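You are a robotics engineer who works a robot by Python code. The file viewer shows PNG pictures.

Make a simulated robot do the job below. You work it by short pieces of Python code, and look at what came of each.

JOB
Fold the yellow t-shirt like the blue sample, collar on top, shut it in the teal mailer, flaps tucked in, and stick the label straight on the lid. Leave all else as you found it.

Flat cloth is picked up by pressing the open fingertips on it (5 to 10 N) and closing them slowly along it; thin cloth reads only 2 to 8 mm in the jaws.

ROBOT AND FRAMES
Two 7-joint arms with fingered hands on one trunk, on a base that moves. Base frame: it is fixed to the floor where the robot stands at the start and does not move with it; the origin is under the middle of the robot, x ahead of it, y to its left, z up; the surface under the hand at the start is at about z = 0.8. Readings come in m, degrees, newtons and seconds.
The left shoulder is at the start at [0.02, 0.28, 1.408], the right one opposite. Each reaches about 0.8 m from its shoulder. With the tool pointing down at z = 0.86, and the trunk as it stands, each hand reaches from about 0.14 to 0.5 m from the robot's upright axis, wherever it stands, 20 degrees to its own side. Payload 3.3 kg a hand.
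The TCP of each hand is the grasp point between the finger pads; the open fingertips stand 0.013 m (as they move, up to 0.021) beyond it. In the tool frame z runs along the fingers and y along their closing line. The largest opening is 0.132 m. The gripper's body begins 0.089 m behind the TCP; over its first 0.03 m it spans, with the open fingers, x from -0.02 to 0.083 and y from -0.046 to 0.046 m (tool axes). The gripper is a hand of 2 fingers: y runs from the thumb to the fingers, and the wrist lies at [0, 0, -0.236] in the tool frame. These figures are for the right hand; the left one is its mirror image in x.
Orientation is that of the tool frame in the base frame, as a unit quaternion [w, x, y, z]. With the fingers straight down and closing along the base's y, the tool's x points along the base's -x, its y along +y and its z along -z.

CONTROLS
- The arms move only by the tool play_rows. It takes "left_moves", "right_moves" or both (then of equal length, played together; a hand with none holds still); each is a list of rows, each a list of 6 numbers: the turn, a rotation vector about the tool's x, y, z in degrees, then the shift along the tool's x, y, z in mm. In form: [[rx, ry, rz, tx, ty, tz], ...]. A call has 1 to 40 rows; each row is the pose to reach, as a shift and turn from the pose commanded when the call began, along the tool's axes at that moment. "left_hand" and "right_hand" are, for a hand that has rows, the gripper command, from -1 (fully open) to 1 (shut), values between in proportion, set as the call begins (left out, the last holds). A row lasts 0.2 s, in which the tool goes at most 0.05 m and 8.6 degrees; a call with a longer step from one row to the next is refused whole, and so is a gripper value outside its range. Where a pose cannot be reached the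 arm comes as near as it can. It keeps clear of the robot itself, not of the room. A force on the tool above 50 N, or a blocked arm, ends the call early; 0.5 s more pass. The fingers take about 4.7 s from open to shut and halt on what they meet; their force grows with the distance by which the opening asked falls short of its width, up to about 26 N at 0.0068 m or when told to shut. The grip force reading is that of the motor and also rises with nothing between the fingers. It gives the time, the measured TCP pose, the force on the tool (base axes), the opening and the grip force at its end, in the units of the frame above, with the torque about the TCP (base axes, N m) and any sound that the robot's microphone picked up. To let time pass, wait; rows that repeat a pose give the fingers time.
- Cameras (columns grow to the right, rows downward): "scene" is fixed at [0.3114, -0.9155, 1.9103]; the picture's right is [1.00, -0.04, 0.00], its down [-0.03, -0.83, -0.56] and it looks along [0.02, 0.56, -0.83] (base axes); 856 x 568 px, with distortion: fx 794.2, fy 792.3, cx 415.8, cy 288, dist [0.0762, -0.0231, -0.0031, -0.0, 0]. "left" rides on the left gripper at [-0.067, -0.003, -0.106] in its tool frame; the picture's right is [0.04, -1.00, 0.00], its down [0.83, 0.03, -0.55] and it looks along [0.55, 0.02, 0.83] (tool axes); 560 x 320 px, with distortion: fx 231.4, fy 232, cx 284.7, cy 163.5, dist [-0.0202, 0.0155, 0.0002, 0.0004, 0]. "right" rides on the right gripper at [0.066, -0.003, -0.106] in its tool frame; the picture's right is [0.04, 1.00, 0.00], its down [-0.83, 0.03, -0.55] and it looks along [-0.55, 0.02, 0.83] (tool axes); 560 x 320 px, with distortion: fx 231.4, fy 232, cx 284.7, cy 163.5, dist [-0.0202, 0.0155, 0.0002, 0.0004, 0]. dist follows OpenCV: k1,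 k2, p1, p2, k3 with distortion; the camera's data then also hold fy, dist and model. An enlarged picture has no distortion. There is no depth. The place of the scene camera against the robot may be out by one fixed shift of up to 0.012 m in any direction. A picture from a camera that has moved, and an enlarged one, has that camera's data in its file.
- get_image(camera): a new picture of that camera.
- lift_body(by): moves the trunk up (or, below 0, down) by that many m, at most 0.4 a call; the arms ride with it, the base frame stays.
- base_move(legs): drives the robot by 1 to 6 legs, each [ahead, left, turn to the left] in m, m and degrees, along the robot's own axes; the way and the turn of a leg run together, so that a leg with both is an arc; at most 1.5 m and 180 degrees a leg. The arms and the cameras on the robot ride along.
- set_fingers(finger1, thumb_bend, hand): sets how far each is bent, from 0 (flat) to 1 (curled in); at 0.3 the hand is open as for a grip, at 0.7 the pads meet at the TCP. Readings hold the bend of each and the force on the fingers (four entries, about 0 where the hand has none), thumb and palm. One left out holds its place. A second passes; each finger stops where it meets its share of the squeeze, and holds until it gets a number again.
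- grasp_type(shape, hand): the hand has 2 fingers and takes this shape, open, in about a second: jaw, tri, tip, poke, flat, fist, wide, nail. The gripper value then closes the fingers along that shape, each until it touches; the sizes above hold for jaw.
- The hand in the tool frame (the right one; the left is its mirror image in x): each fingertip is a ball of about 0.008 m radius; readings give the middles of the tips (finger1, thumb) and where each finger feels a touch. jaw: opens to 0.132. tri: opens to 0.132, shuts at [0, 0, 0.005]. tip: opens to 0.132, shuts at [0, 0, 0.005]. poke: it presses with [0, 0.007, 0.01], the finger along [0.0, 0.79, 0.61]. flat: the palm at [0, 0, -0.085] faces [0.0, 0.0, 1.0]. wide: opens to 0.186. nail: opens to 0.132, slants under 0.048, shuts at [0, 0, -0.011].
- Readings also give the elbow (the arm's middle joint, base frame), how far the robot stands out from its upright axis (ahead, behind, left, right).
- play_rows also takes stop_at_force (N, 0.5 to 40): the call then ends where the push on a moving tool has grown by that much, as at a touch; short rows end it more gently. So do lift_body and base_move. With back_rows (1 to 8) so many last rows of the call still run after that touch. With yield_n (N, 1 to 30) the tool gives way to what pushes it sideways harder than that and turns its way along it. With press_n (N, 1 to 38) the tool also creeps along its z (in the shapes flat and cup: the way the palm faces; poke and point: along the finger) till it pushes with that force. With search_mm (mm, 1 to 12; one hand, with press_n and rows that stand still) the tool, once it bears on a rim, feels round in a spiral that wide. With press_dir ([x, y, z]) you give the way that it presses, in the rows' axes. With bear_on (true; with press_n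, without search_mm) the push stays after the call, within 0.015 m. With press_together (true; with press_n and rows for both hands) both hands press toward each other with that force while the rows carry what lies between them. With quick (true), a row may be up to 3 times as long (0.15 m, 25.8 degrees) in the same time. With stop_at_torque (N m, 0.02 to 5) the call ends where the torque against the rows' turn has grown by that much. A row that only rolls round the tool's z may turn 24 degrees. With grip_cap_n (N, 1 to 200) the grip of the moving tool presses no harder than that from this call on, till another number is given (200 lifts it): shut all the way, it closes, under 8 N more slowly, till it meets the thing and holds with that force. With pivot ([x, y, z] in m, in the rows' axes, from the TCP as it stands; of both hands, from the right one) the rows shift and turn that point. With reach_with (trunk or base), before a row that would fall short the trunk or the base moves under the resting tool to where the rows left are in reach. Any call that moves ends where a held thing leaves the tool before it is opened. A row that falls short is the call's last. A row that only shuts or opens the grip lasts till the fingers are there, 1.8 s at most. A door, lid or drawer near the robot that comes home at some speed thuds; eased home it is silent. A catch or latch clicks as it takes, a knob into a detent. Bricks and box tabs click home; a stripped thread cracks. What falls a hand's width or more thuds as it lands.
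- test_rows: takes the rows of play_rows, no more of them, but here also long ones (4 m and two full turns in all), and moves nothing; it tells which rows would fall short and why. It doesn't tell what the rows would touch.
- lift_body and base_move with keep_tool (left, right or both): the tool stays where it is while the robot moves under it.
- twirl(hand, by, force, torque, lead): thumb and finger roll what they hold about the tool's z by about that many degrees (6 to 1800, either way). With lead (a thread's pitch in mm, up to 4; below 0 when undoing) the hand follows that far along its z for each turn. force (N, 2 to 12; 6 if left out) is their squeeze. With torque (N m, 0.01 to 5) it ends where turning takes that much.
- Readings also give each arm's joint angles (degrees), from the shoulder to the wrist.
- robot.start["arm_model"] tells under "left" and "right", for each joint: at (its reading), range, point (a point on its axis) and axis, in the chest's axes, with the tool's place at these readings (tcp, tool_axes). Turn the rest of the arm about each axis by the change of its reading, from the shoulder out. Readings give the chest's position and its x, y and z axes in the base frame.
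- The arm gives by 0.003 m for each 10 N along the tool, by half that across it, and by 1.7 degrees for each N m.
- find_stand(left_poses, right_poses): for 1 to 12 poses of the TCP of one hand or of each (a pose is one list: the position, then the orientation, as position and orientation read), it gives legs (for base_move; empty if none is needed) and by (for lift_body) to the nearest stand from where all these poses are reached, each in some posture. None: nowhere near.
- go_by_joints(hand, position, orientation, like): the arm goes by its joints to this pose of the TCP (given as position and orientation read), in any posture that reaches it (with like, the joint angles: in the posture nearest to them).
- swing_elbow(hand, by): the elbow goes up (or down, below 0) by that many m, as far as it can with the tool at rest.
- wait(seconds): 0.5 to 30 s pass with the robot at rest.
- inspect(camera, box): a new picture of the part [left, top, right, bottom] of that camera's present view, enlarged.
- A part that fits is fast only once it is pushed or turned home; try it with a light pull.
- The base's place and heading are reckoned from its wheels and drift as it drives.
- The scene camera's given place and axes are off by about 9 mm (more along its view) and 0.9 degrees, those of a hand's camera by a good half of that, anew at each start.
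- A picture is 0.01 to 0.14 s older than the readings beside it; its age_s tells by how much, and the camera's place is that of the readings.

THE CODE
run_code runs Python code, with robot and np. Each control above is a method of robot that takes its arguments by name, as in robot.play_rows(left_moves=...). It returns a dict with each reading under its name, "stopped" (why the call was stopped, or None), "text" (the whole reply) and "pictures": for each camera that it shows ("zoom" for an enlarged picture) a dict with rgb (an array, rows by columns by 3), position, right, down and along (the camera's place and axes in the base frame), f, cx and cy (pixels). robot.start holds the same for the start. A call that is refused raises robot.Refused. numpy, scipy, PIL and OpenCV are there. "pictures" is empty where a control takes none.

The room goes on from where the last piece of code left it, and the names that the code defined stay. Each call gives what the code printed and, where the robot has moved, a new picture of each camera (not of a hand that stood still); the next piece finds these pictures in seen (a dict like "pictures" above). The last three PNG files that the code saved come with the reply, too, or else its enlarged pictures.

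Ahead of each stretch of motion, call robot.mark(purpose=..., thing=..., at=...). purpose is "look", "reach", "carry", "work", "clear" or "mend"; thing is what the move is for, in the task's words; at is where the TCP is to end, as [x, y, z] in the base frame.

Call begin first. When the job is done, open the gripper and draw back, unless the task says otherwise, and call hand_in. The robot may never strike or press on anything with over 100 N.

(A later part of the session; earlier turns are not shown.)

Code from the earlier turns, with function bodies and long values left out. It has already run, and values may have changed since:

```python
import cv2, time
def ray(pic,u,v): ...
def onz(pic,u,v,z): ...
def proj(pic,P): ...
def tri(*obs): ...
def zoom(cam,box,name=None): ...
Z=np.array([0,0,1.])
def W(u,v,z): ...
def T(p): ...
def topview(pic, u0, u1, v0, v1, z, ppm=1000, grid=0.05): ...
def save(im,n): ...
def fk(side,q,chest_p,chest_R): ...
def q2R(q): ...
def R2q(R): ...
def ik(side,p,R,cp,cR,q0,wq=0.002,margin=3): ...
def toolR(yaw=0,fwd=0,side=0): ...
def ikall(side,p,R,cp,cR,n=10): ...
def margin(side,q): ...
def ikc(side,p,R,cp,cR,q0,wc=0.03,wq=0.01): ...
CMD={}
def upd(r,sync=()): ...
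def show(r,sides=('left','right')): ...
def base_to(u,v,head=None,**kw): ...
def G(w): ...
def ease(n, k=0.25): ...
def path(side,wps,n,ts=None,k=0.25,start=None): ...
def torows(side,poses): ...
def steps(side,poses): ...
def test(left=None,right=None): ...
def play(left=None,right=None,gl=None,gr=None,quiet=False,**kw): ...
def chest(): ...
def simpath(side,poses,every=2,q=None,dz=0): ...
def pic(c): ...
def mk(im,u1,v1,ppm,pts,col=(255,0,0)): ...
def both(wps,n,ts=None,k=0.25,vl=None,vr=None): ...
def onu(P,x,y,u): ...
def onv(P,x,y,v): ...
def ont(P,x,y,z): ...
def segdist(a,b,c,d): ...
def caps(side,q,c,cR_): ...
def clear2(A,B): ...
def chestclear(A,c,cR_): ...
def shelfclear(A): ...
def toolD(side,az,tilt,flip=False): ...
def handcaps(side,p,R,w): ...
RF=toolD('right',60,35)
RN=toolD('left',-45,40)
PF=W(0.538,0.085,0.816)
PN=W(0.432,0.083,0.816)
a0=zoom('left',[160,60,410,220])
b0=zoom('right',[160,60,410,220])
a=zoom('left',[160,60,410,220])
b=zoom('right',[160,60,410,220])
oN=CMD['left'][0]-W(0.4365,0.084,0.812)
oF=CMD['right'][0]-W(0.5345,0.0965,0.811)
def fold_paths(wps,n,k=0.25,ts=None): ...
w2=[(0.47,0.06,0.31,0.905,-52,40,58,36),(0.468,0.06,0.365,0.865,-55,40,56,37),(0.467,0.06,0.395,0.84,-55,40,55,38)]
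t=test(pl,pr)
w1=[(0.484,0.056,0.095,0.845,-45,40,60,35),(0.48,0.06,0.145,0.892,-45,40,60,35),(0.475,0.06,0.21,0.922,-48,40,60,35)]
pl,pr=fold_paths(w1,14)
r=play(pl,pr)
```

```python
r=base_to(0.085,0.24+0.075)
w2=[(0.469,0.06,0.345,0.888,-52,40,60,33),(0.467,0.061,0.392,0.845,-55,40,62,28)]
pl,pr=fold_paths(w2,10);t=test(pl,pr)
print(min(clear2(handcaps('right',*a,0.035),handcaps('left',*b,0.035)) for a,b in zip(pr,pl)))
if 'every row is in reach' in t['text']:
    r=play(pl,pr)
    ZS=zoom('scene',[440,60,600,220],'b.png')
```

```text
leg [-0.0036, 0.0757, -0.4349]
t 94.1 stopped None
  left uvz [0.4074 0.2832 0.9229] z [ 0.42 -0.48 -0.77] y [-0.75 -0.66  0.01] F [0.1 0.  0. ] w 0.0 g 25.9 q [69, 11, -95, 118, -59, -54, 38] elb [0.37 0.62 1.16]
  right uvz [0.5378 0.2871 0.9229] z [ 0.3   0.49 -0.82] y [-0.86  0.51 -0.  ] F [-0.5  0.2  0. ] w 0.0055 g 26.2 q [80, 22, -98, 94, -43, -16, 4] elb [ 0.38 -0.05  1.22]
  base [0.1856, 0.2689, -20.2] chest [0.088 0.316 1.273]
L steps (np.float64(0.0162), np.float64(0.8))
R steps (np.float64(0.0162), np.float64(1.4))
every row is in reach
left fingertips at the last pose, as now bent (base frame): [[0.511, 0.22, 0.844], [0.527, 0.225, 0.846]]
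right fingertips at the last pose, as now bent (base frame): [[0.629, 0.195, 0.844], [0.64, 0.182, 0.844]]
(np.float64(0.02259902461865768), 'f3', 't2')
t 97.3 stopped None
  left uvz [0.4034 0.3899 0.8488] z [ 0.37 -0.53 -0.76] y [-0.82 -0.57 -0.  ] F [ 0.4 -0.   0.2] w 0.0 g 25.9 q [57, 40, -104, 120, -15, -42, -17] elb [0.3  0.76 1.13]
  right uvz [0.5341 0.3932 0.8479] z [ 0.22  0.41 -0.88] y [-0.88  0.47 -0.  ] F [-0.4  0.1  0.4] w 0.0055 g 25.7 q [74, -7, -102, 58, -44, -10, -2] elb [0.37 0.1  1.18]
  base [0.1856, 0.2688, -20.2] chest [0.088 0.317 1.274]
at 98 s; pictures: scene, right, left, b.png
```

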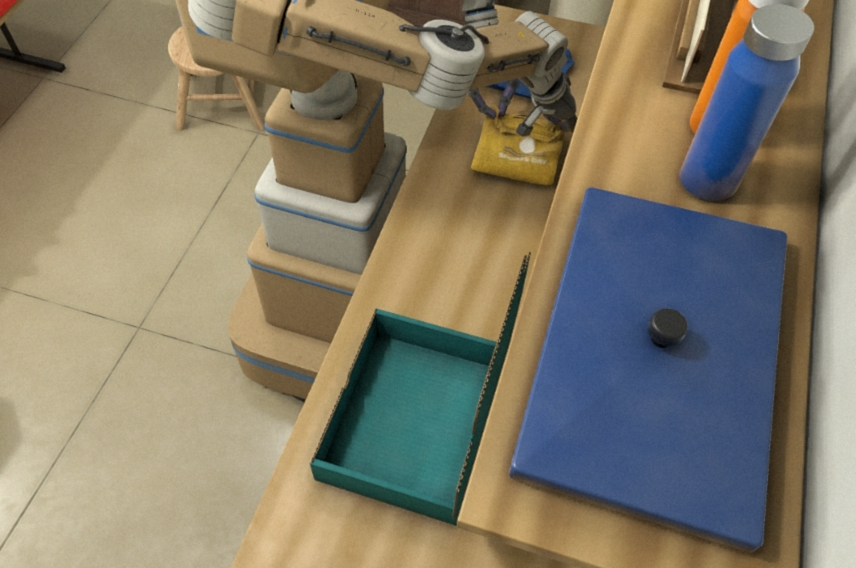

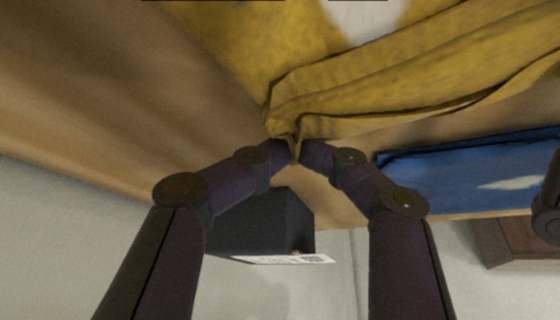

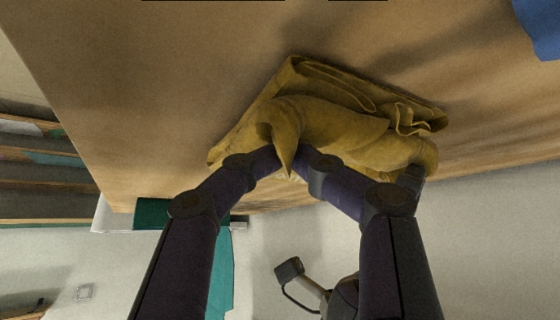

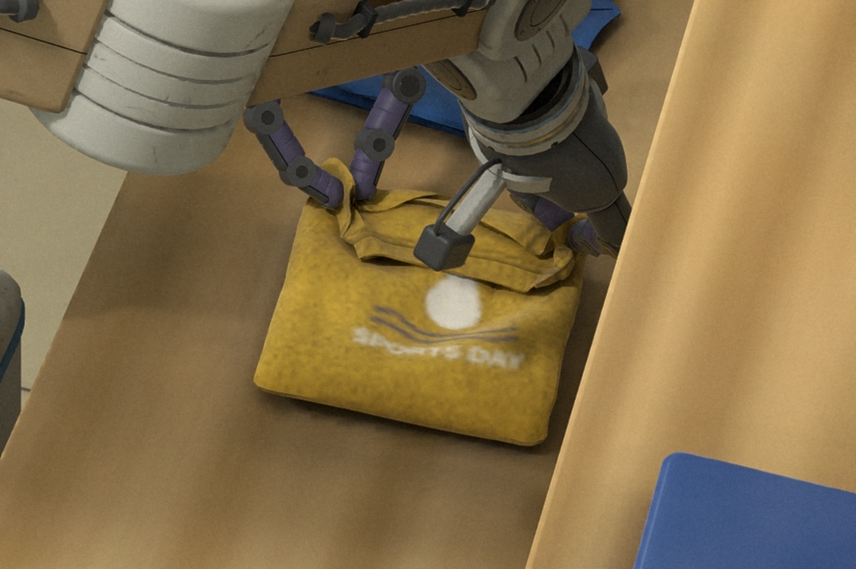

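```python
print('text',ont(ZS,438,350,0.83),'fold',ont(ZS,262,385,0.81),ont(ZS,540,438,0.81))
pl,pr=fold_paths([(0.468,0.062,0.396,0.835,-55,40,62,24)],3)
r=play(pl,pr)
robot.mark(purpose='clear',thing='yellow t-shirt',at=(CMD['right'][0]+Z*0.07).tolist())
r=play([CMD['left']],[CMD['right']],G(0.026),G(0.026))
pL_,RL_=CMD['left'];pR_,RR_=CMD['right']
pl=path('left',[(pL_+W(-0.004,0.01,0.03),RL_),(pL_+W(0.01,0.03,0.075),toolD('left',-70,22))],6)
pr=path('right',[(pR_+W(0.004,0.008,0.03),RR_),(pR_+W(-0.01,-0.05,0.08),toolD('right',72,20))],6)
t=test(pl,pr);print(min(clear2(handcaps('right',*a,0.03),handcaps('left',*b,0.03)) for a,b in zip(pr,pl)))
r=play(pl,pr)
ZS=zoom('scene',[440,60,600,220],'b.png')
```

```text
text [0.4805 0.282  0.83  ] fold [0.3969 0.2484 0.81  ] [0.5426 0.2576 0.81  ]
t 102.5 stopped None
  left uvz [0.4029 0.394  0.8391] z [ 0.37 -0.53 -0.76] y [-0.82 -0.57 -0.  ] F [ 0.9 -0.3  1. ] w 0.0 g 26.1 q [55, 40, -105, 118, -13, -41, -19] elb [0.3  0.76 1.13]
  right uvz [0.536  0.3977 0.8374] z [ 0.19  0.36 -0.91] y [-0.88  0.47 -0.  ] F [-0.7 -0.1  1. ] w 0.0055 g 25.6 q [73, -14, -104, 45, -47, -4, -4] elb [0.37 0.13 1.19]
  base [0.1856, 0.2688, -20.2] chest [0.088 0.317 1.274]
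t 104.0 stopped None
  left uvz [0.4034 0.3937 0.8388] z [ 0.37 -0.53 -0.76] y [-0.82 -0.57 -0.  ] F [0.2 0.3 0.4] w 0.0215 g 7.5 q [55, 40, -105, 118, -13, -41, -19] elb [0.3  0.76 1.13]
  right uvz [0.5363 0.3978 0.8376] z [ 0.19  0.36 -0.91] y [-0.88  0.47 -0.  ] F [0.2 0.2 0.6] w 0.0281 g 0.1 q [73, -14, -104, 46, -47, -4, -4] elb [0.37 0.13 1.19]
  base [0.1856, 0.2688, -20.2] chest [0.088 0.317 1.274]
L steps (np.float64(0.0231), np.float64(5.9))
R steps (np.float64(0.0269), np.float64(3.1))
every row is in reach
left fingertips at the last pose, as now bent (base frame): [[0.528, 0.253, 0.913], [0.548, 0.252, 0.913]]
right fingertips at the last pose, as now bent (base frame): [[0.596, 0.158, 0.912], [0.632, 0.13, 0.913]]
(np.float64(0.029024533626532397), 'f3', 't2')
t 106.1 stopped None
  left uvz [0.4134 0.4241 0.9142] z [ 0.13 -0.36 -0.93] y [-0.94 -0.34  0.  ] F [-0.2  0.2 -0.1] w 0.025 g 0.2 q [83, 33, -100, 120, -58, -18, 11] elb [0.36 0.73 1.24]
  right uvz [0.526  0.3473 0.9184] z [ 0.11  0.32 -0.94] y [-0.95  0.31 -0.  ] F [0.1 0.4 0.3] w 0.0254 g 0.1 q [85, -2, -98, 66, -61, -1, -4] elb [0.39 0.08 1.24]
  base [0.1855, 0.2688, -20.2] chest [0.089 0.317 1.274]
at 106 s; pictures: scene, right, left, b.png
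```

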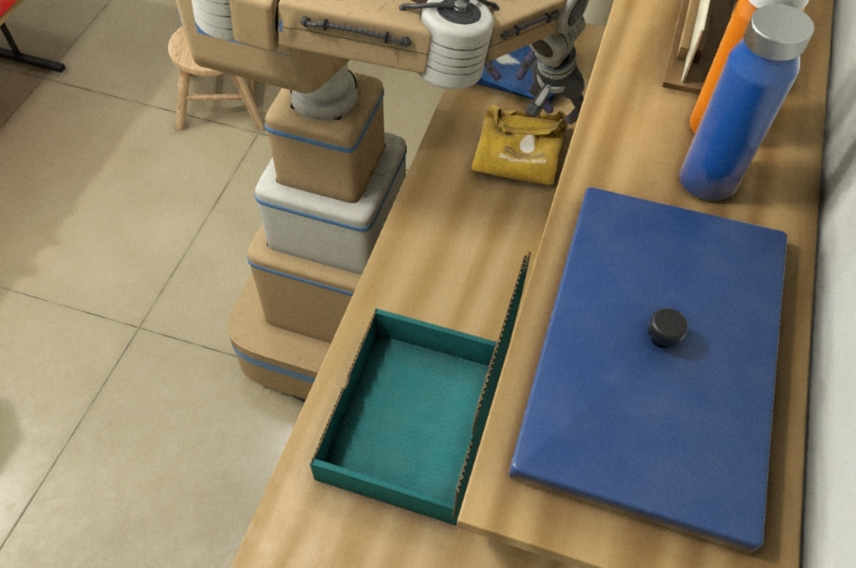

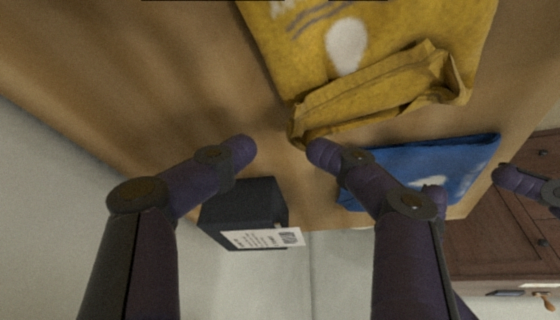

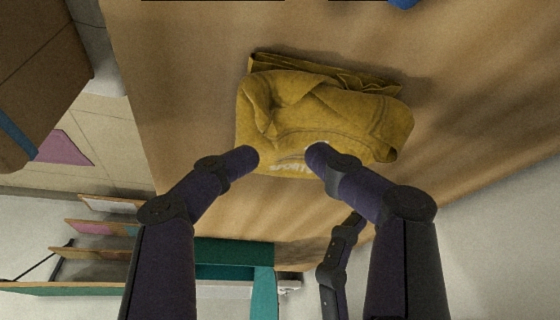

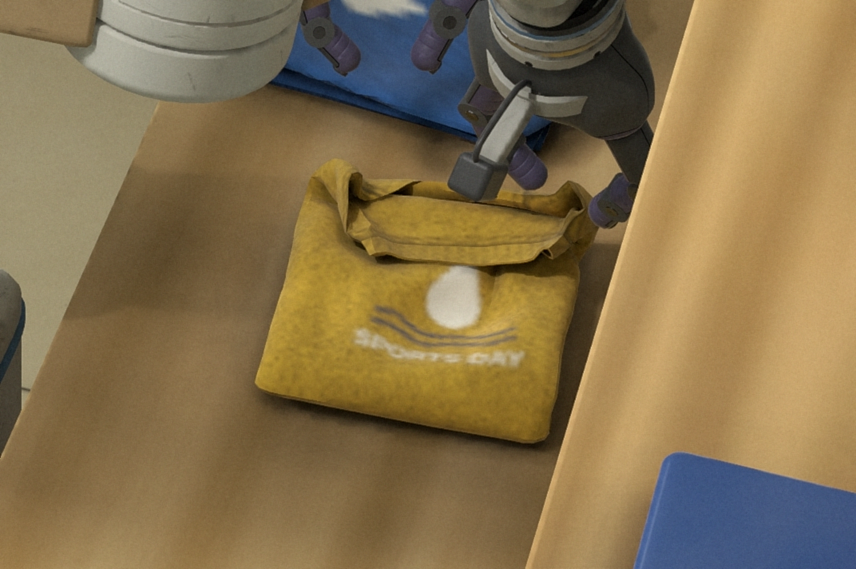

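```python
ZL=zoom('left',[220,40,430,190]);ZR=zoom('right',[230,0,510,170]);ZS=zoom('scene',[465,95,585,195],'b.png')
save(np.vstack([cv2.resize(ZR['rgb'],None,fx=1.7,fy=1.7,interpolation=cv2.INTER_CUBIC),cv2.resize(ZL['rgb'],None,fx=1.7,fy=1.7,interpolation=cv2.INTER_CUBIC)]),'a.png')
```

```text
at 106 s; pictures: b.png, a.png
```

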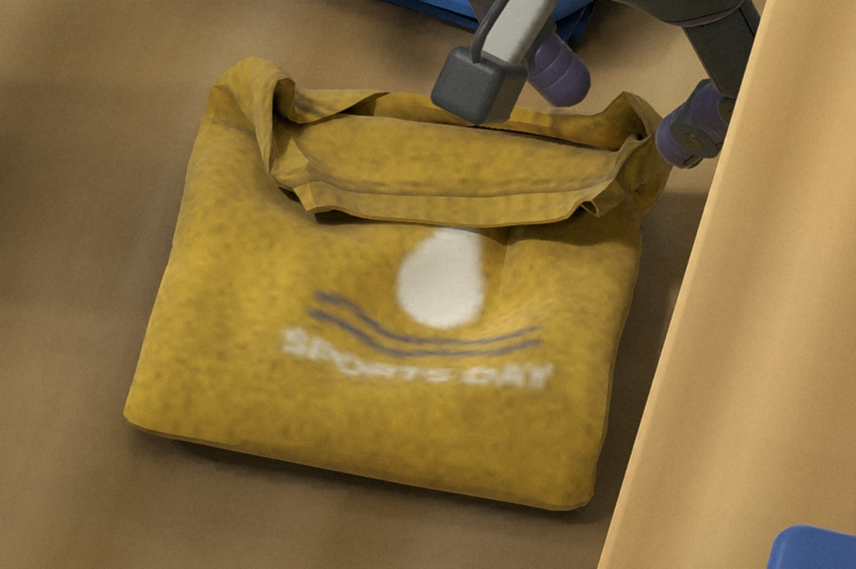

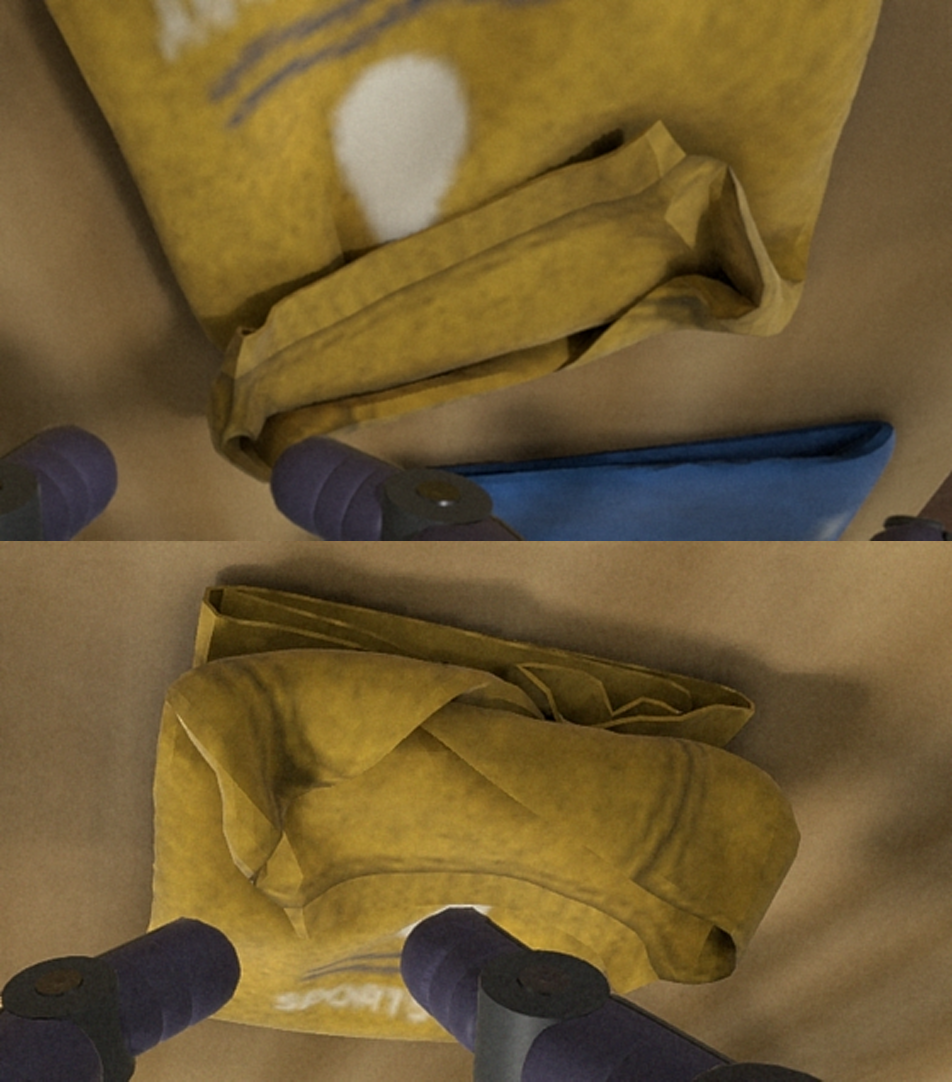

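```python
def t3(s,r_,l):
    obs=[]
    if s: obs.append((ZS,*s))
    if r_: obs.append((ZR,r_[0]/1.7,r_[1]/1.7))
    if l: obs.append((ZL,l[0]/1.7,(l[1]-541)/1.7))
    p,e=tri(*obs);return T(p).round(3),e
print('tipB',t3(None,(660,122),(302,938)),t3((308,210),(660,122),(302,938)))
print('tipA',t3(None,(243,330),(735,940)),t3((597,216),(243,330),None))
print('edge mid',t3(None,(470,200),(480,907)))
print('flap cross',t3(None,(580,350),(420,728)))
print('corner B',t3(None,(775,330),(175,690)),t3(None,(728,168),(238,870)))
print('logo',t3((442,327),(405,55),None),'S',t3((293,342),None,(285,1000)))
print('hem',ont(ZL,207/1.7,(588-541)/1.7,0.803),ont(ZL,754/1.7,(705-541)/1.7,0.806))
```

```text
tipB (array([0.433, 0.343, 0.844]), [0.0007, 0.0007]) (array([0.432, 0.339, 0.839]), [0.0072, 0.0068, 0.002])
tipA (array([0.533, 0.379, 0.846]), [0.0108, 0.0108]) (array([0.524, 0.385, 0.818]), [0.0067, 0.0067])
edge mid (array([0.473, 0.359, 0.836]), [0.0062, 0.0062])
flap cross (array([0.438, 0.411, 0.834]), [0.0009, 0.0009])
corner B (array([0.388, 0.411, 0.839]), [0.0034, 0.0034]) (array([0.412, 0.36 , 0.839]), [0.0027, 0.0027])
logo (array([0.477, 0.342, 0.787]), [0.0029, 0.0029]) S (array([0.441, 0.283, 0.825]), [0.0016, 0.0016])
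hem [0.3891 0.4109 0.803 ] [0.5299 0.4238 0.806 ]
at 106 s; pictures: none, as the robot has not moved
```

```python
robot.mark(purpose='mend',thing='yellow t-shirt collar',at=W(0.474,0.315,0.852).tolist())
RS=toolR(90,0,35)
pr=path('right',[(W(0.49,0.31,0.885),toolR(85,2,30)),(W(0.474,0.315,0.852),RS)],8)
pl=path('left',[(W(0.45,0.53,0.945),toolR(92,0,-15))],8)
t=test(pl,pr+[]);
if 'every row is in reach' in t['text']:
    r=play(pl,pr,None,G(0.045))
    ZL=zoom('left',[180,60,420,230]);ZR=zoom('right',[150,50,420,210]);ZS=zoom('scene',[465,95,585,195],'b.png')
    save(np.vstack([cv2.resize(ZR['rgb'],None,fx=1.7,fy=1.7,interpolation=cv2.INTER_CUBIC),cv2.resize(ZL['rgb'],None,fx=1.7,fy=1.7,interpolation=cv2.INTER_CUBIC)]),'a.png')
```

```text
L steps (np.float64(0.0176), np.float64(3.0))
R steps (np.float64(0.0171), np.float64(3.6))
every row is in reach
left fingertips at the last pose, as now bent (base frame): [[0.586, 0.344, 0.94], [0.626, 0.331, 0.94]]
right fingertips at the last pose, as now bent (base frame): [[0.535, 0.139, 0.847], [0.575, 0.124, 0.847]]
t 108.3 stopped None
  left uvz [0.4508 0.5288 0.9458] z [-0.   -0.26 -0.97] y [-1.   -0.03  0.01] F [ 0.  -0.1  0.4] w 0.025 g 0.1 q [94, 43, -102, 109, -66, 5, -21] elb [0.34 0.77 1.28]
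  right uvz [0.4734 0.3133 0.8515] z [ 0.    0.57 -0.82] y [-1. -0. -0.] F [0.  0.2 0.4] w 0.0437 g 0.0 q [73, 17, -103, 82, -38, 2, -30] elb [ 0.37 -0.02  1.18]
  base [0.1856, 0.2688, -20.2] chest [0.089 0.317 1.272]
at 108 s; pictures: scene, right, left, b.png, a.png
```

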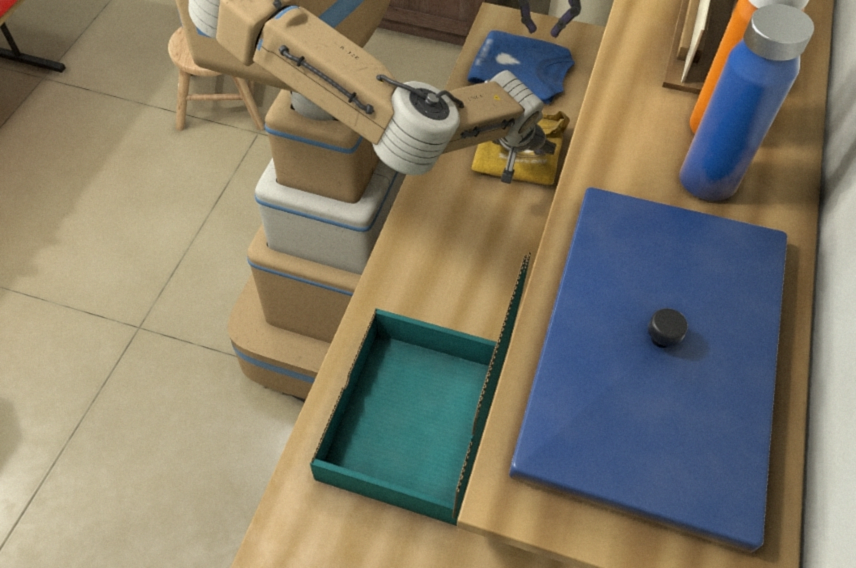

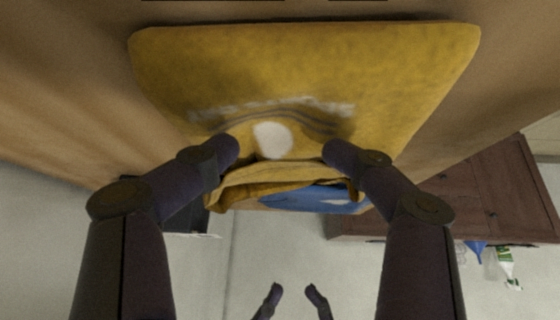

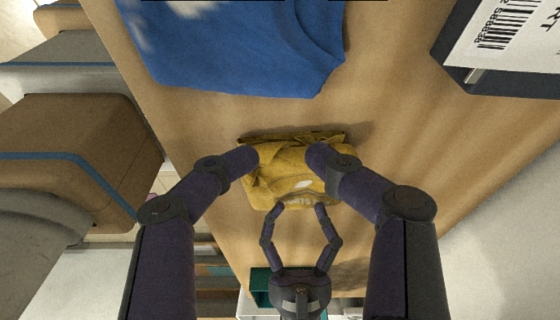

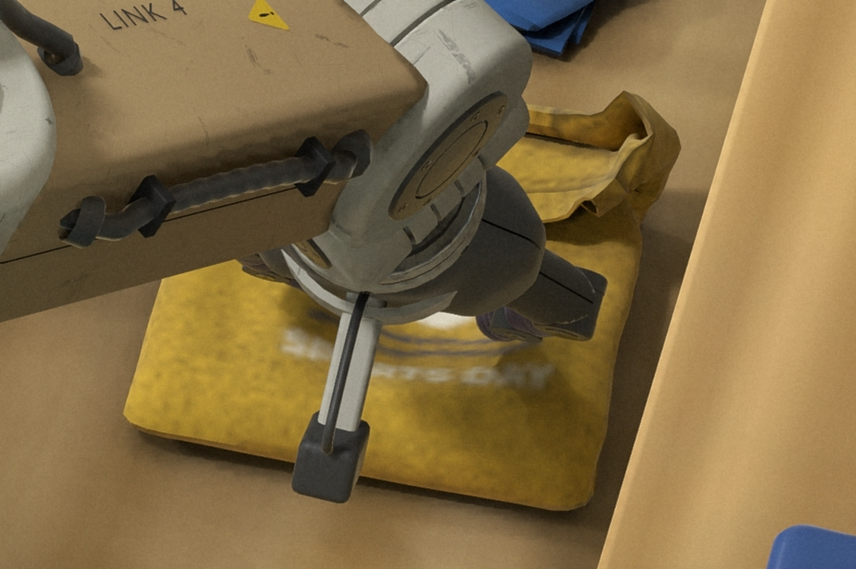

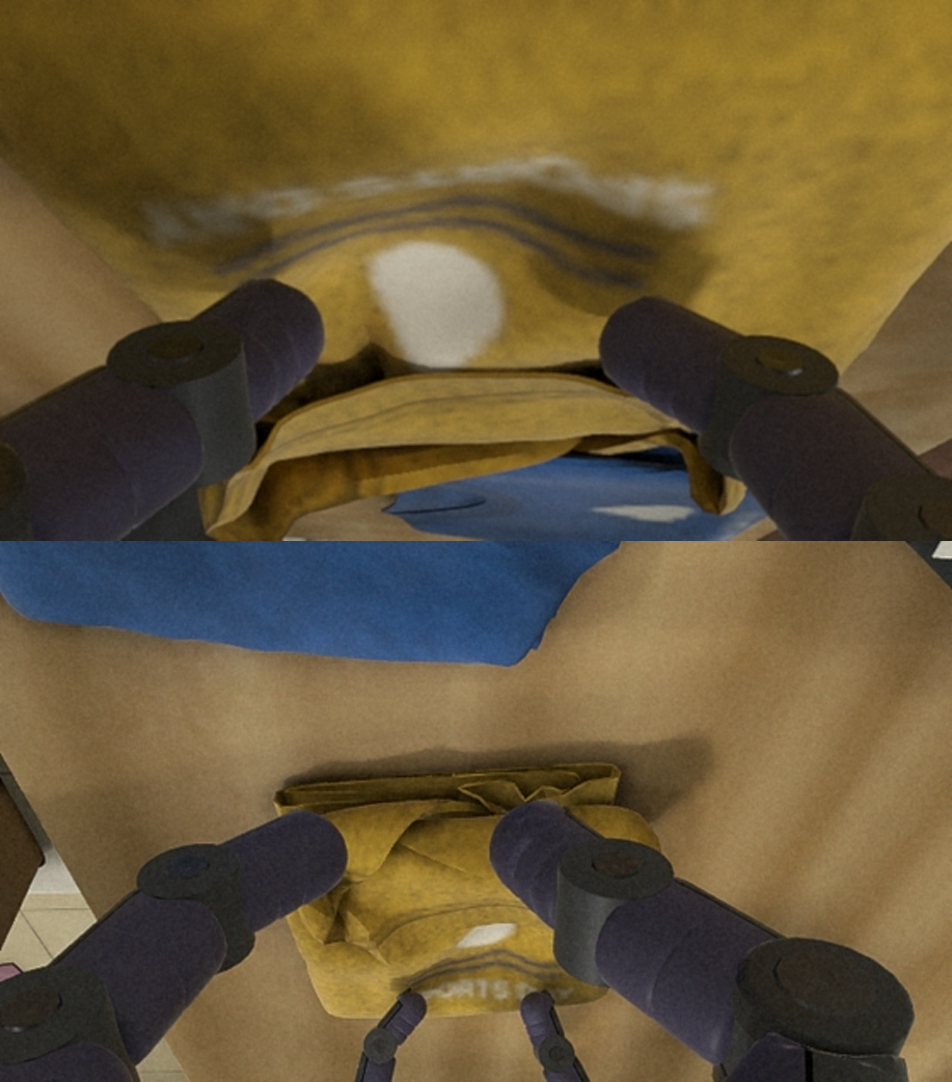

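```python
for px in ((270,425),(330,390),(440,372),(560,378),(640,405)):
    print(px,[onv(ZR,px[0]/1.7,px[1]/1.7,v).round(3) for v in (0.345,0.36)])
# scene plane of the edge
o,d1=ray(ZS,345,212);_,d2=ray(ZS,560,224);n=np.cross(d1,d2)
for px in ((330,390),(440,372),(560,378)):
    oo,dd=ray(ZR,px[0]/1.7,px[1]/1.7);print(T(oo+dd*((o-oo)@n/(dd@n))).round(3))
print('wave ends',T(tri((ZS,540,330),(ZR,222/1.7,268/1.7))[0]),T(tri((ZR,640/1.7,280/1.7),(ZL,408/1.7,(965-541)/1.7))[0]))
print('logo base',T(tri((ZR,425/1.7,243/1.7),(ZL,490/1.7,(947-541)/1.7))[0]))
print('hem',ont(ZL,277/1.7,(790-541)/1.7,0.803),ont(ZL,615/1.7,(764-541)/1.7,0.803))
```

```text
(270, 425) [array([0.513, 0.345, 0.853]), array([0.517, 0.36 , 0.848])]
(330, 390) [array([0.502, 0.345, 0.845]), array([0.505, 0.36 , 0.839])]
(440, 372) [array([0.48 , 0.345, 0.84 ]), array([0.481, 0.36 , 0.834])]
(560, 378) [array([0.456, 0.345, 0.84 ]), array([0.454, 0.36 , 0.834])]
(640, 405) [array([0.44 , 0.345, 0.846]), array([0.436, 0.36 , 0.84 ])]
[0.5   0.336 0.848]
[0.48  0.335 0.844]
[0.458 0.325 0.848]
wave ends [0.5146 0.302  0.8396] [0.4418 0.3229 0.8298]
logo base [0.4817 0.3252 0.8218]
hem [0.3871 0.4122 0.803 ] [0.5253 0.4255 0.803 ]
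at 108 s; pictures: none, as the robot has not moved
```

```python
robot.mark(purpose='mend',thing='yellow t-shirt collar',at=W(0.474,0.39,0.868).tolist())
pr=path('right',[(W(0.475,0.324,0.839),RS),(W(0.475,0.355,0.838),RS),(W(0.474,0.372,0.85),RS),(W(0.473,0.39,0.866),RS)],12,k=0.15)
t=test(None,pr)
if 'every row is in reach' in t['text']:
    r=play(None,pr)
    ZL=zoom('left',[200,90,400,230]);ZR=zoom('right',[130,30,440,230]);ZS=zoom('scene',[465,85,585,195],'b.png')
    save(np.vstack([cv2.resize(ZR['rgb'],None,fx=1.7,fy=1.7,interpolation=cv2.INTER_CUBIC),cv2.resize(ZL['rgb'],None,fx=1.7,fy=1.7,interpolation=cv2.INTER_CUBIC)]),'a.png')
```

```text
R steps (np.float64(0.0094), np.float64(0.0))
every row is in reach
right fingertips at the last pose, as now bent (base frame): [[0.552, 0.213, 0.861], [0.609, 0.191, 0.861]]
t 111.0 stopped None
  right uvz [0.4734 0.389  0.8652] z [ 0.    0.57 -0.82] y [-1.  0. -0.] F [-0.   0.4  0.2] w 0.0441 g 0.1 q [73, 4, -101, 72, -41, 1, -25] elb [0.38 0.04 1.18]
  base [0.1856, 0.2688, -20.2] chest [0.089 0.317 1.272]
at 111 s; pictures: scene, right, b.png, a.png
```

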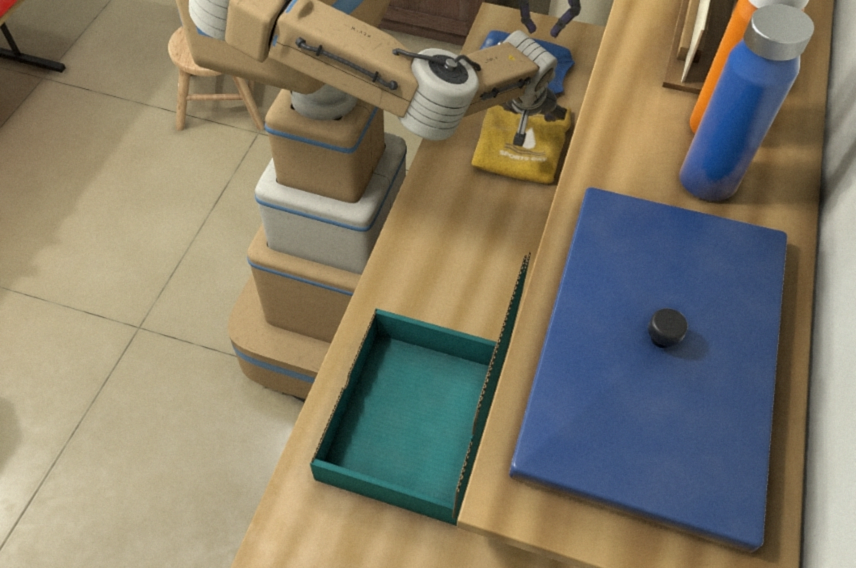

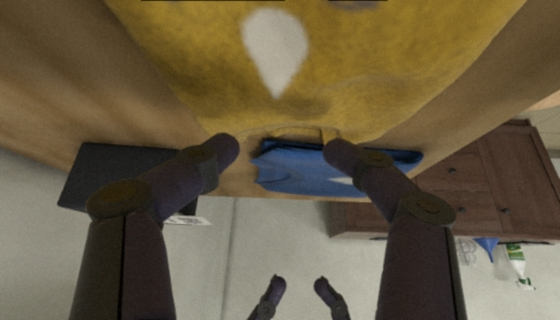

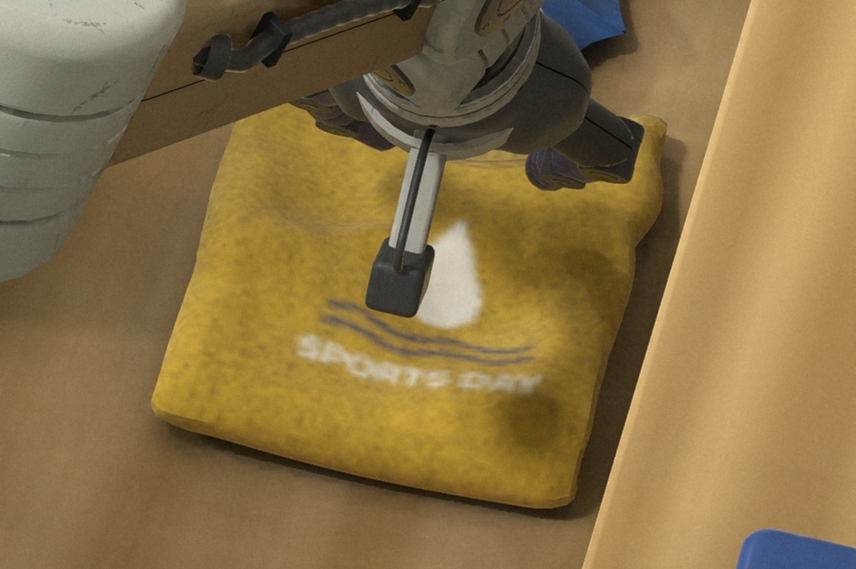

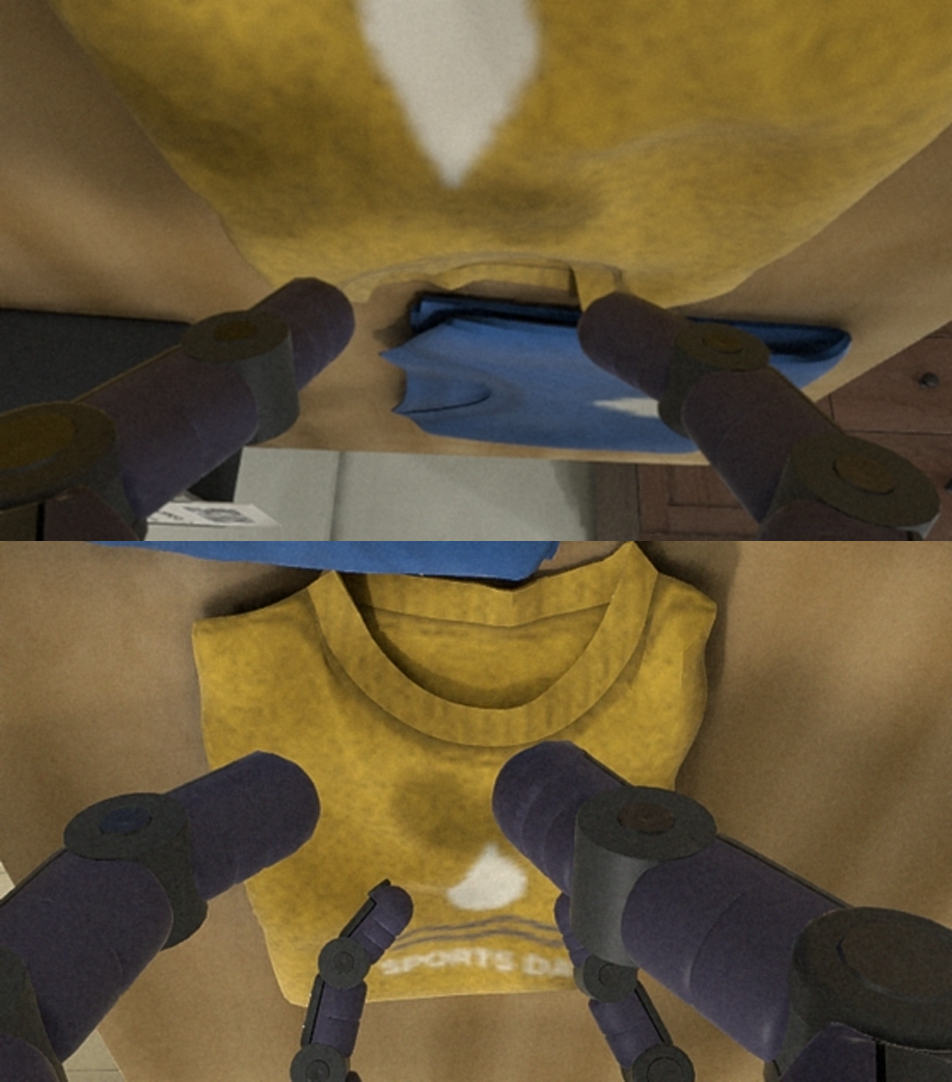

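```python
L17=pic('left');S17=pic('scene')
robot.mark(purpose='work',thing='yellow t-shirt',at=W(0.473,0.28,0.831).tolist())
pr=path('right',[(W(0.473,0.345,0.853),RS),(W(0.473,0.327,0.831),RS),(W(0.473,0.28,0.831),RS)],14,ts=[0.25,0.45,1],k=0.15)
r=play(None,pr)
L18=pic('left');S18=pic('scene')
ZL=zoom('left',[200,90,400,230]);ZR=zoom('right',[110,10,460,230]);ZS=zoom('scene',[465,85,585,195],'b.png')
save(np.vstack([cv2.resize(ZR['rgb'],None,fx=1.7,fy=1.7,interpolation=cv2.INTER_CUBIC),cv2.resize(ZL['rgb'],None,fx=1.7,fy=1.7,interpolation=cv2.INTER_CUBIC)]),'a.png')
save(np.vstack([np.hstack([topview(P,0.36,0.58,0.18,0.52,0.815,2000,0.02) for P in Q]) for Q in ((L17,S17),(L18,S18))]),'c.png')
```

```text
t 114.2 stopped None
  right uvz [0.4731 0.278  0.8311] z [ 0.    0.57 -0.82] y [-1.  0. -0.] F [-0.1  0.6  0.6] w 0.0445 g 0.1 q [70, 22, -103, 82, -37, 4, -35] elb [ 0.36 -0.05  1.17]
  base [0.1856, 0.2688, -20.2] chest [0.089 0.316 1.272]
at 116 s; pictures: scene, right, b.png, a.png, c.png
```

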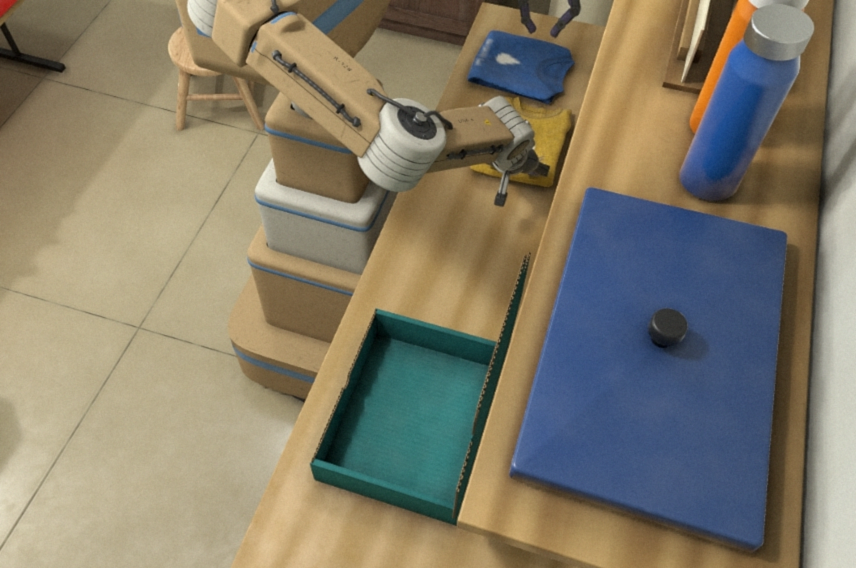

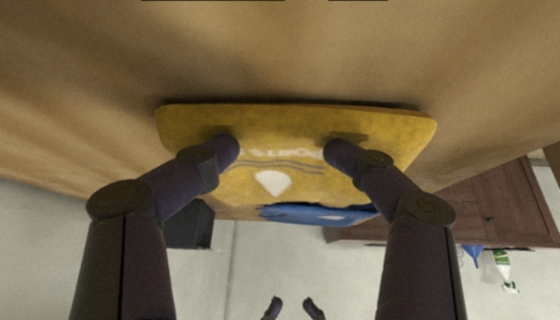

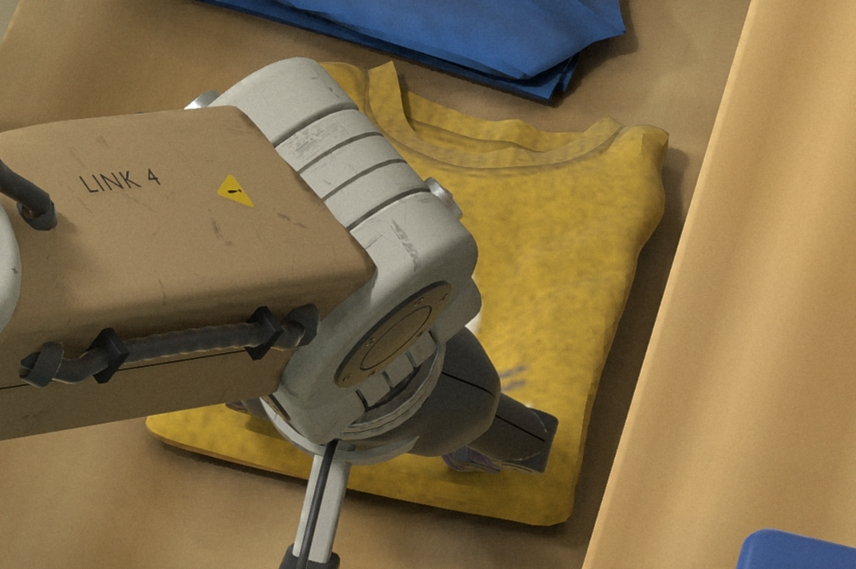

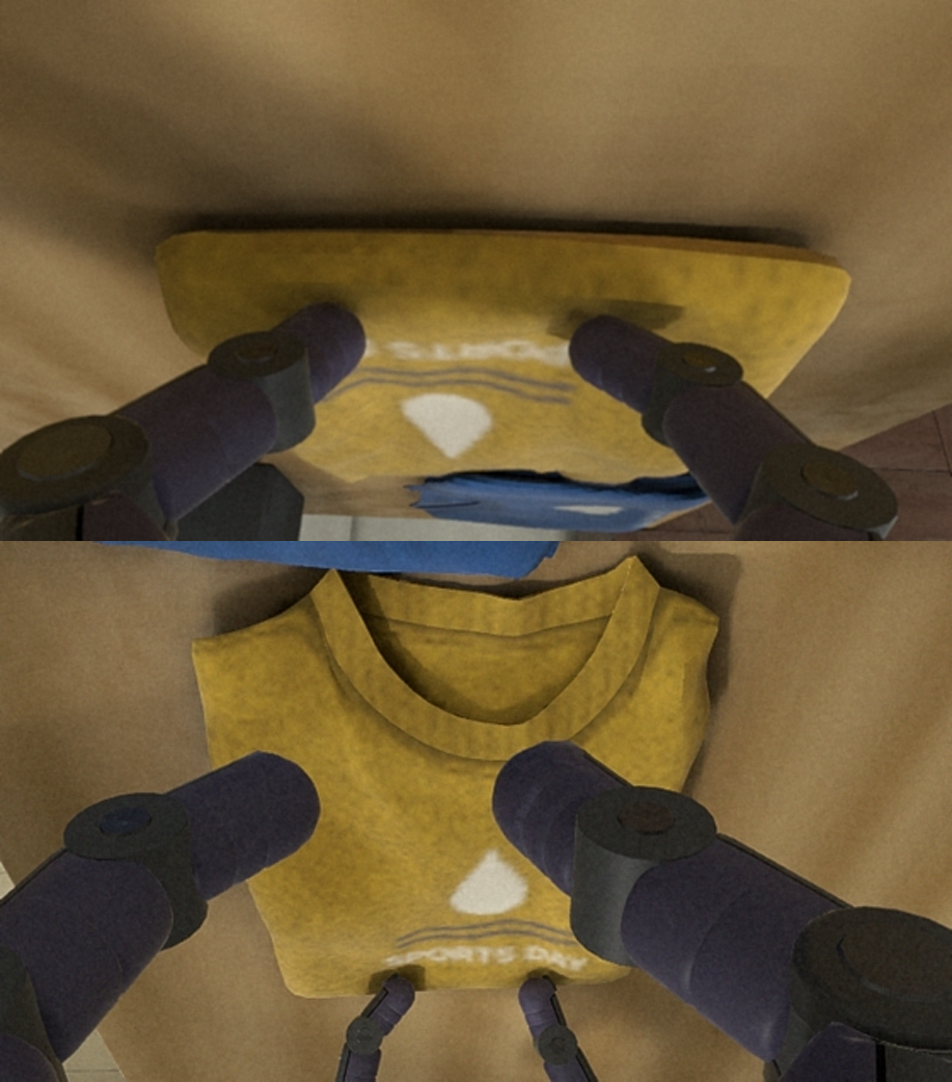

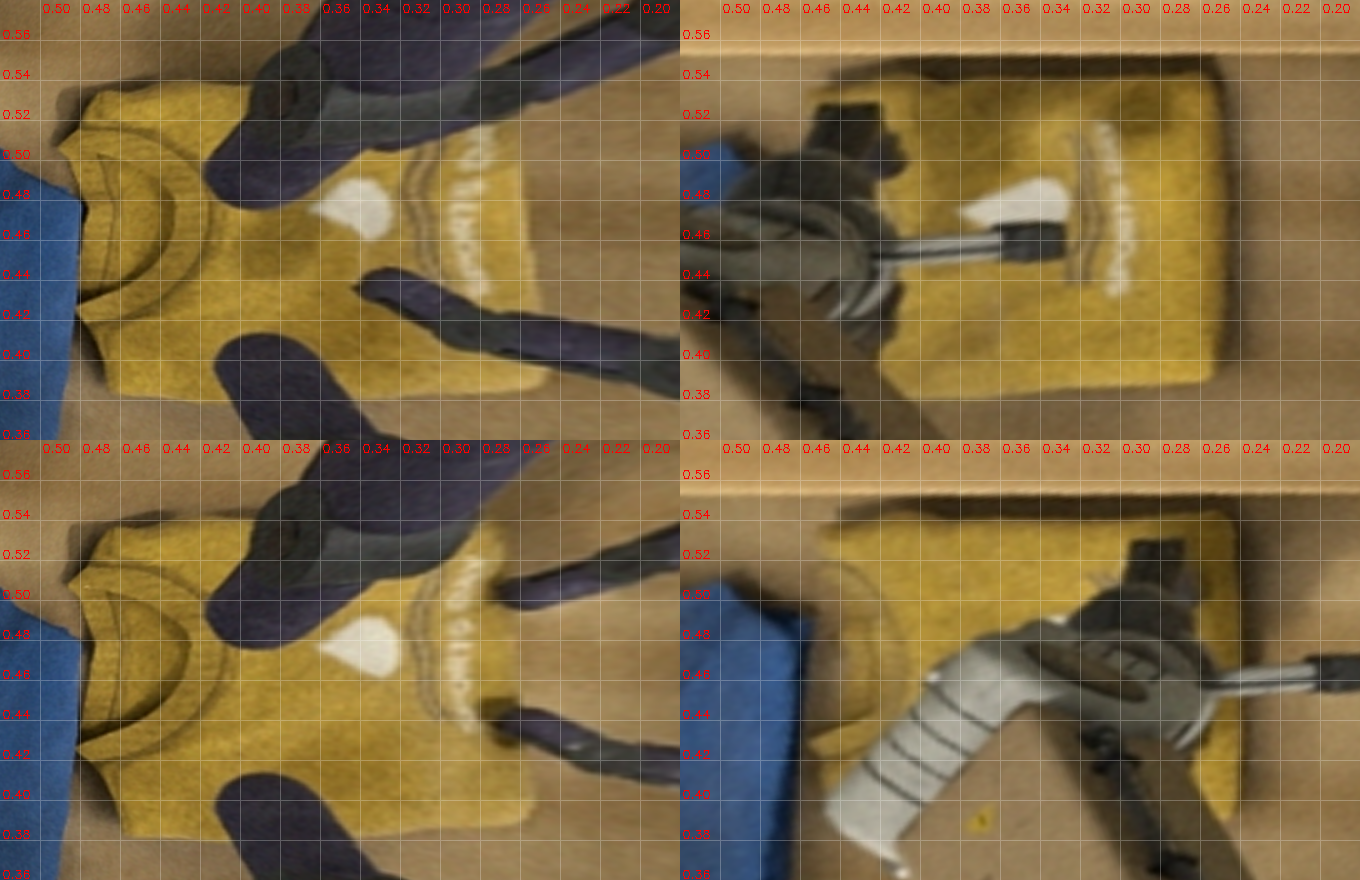

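```python
RF=toolD('right',75,35);RN=toolD('left',-75,25)
PF=W(0.531,0.445,0.816);PN=W(0.393,0.444,0.816)
print(clear2(handcaps('right',PF,RF,0.038),handcaps('left',PN,RN,0.038)))
w=[(PF+Z*0.03,RF),(PF,RF),(W(0.535,0.37,0.915),RF),(W(0.537,0.235,0.94),RF),(W(0.533,0.40,0.835),RF)]
w2=[(PN+Z*0.03,RN),(PN,RN),(W(0.397,0.37,0.915),RN),(W(0.399,0.235,0.94),RN),(W(0.395,0.40,0.835),RN)]
t=test(w2,w)
if 'every row is in reach' in t['text']:
    robot.mark(purpose='mend',thing='yellow t-shirt',at=(PF+Z*0.03).tolist())
    pr=path('right',[(W(0.478,0.283,0.858),toolR(88,0,35)),(W(0.52,0.39,0.868),RF),(PF+Z*0.03,RF)],11)
    pl=path('left',[(W(0.40,0.46,0.89),RN),(PN+Z*0.03,RN)],11)
    print(min(clear2(handcaps('right',*a,0.04),handcaps('left',*b,0.04)) for a,b in zip(pr,pl)))
    r=play(pl,pr,G(0.038),G(0.038))
    o=[]
    for s,p,R in (('left',PN,RN),('right',PF,RF)):
        z=zoom(s,[160,30,410,210]);im=z['rgb'].copy()
        for sg in (1,-1):
            x=proj(z,p+R@np.array([0,sg*0.027,0.005]))[0];cv2.circle(im,(int(x[0]),int(x[1])),12,(255,0,0),1)
        o.append(im)
    save(cv2.resize(np.hstack(o),None,fx=1.3,fy=1.3),'a.png')
```

```text
(np.float64(0.016131695606074577), 'f3', 't2')
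L steps (np.float64(0.1956), np.float64(16.5))
R steps (np.float64(0.1956), np.float64(15.0))
right hand would fall short: row 2 (row 2: the arm would meet the robot's body; short by 0.016 m and 0.0 degrees; another posture of the arm reaches the last pose; with reach_with the robot looks for a place from which the rows are in reach)
left fingertips at the last pose, as now bent (base frame): [[0.489, 0.235, 0.83], [0.53, 0.232, 0.831]]
right fingertips at the last pose, as now bent (base frame): [[0.615, 0.208, 0.83], [0.665, 0.172, 0.83]]
at 118 s; pictures: scene
```

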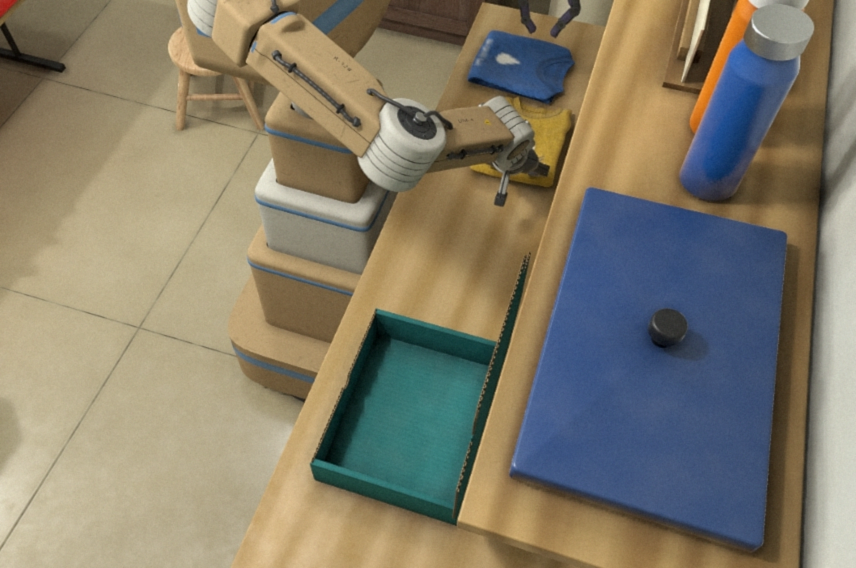

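```python
for az,tl in ((65,35),(58,35),(50,35),(60,37)):
    RF=toolD('right',az,tl)
    print(az,tl,clear2(handcaps('right',PF,RF,0.038),handcaps('left',PN,RN,0.038)))
    t=robot.test_rows(right_moves=torows('right',[(W(0.52,0.39,0.868),RF),(PF+Z*0.03,RF),(PF-Z*0.002,RF)]));print(t['text'].split('\n')[0])
```

```text
65 35 (np.float64(0.007020385073489432), 'f3', 't3')
every row is in reach
58 35 (np.float64(0.0012624793132211473), 'f3', 't3')
every row is in reach
50 35 (np.float64(-0.002374890365496228), 'f3', 't3')
every row is in reach
60 37 (np.float64(0.0032878265112589854), 'f3', 't3')
every row is in reach
at 118 s; pictures: scene
```

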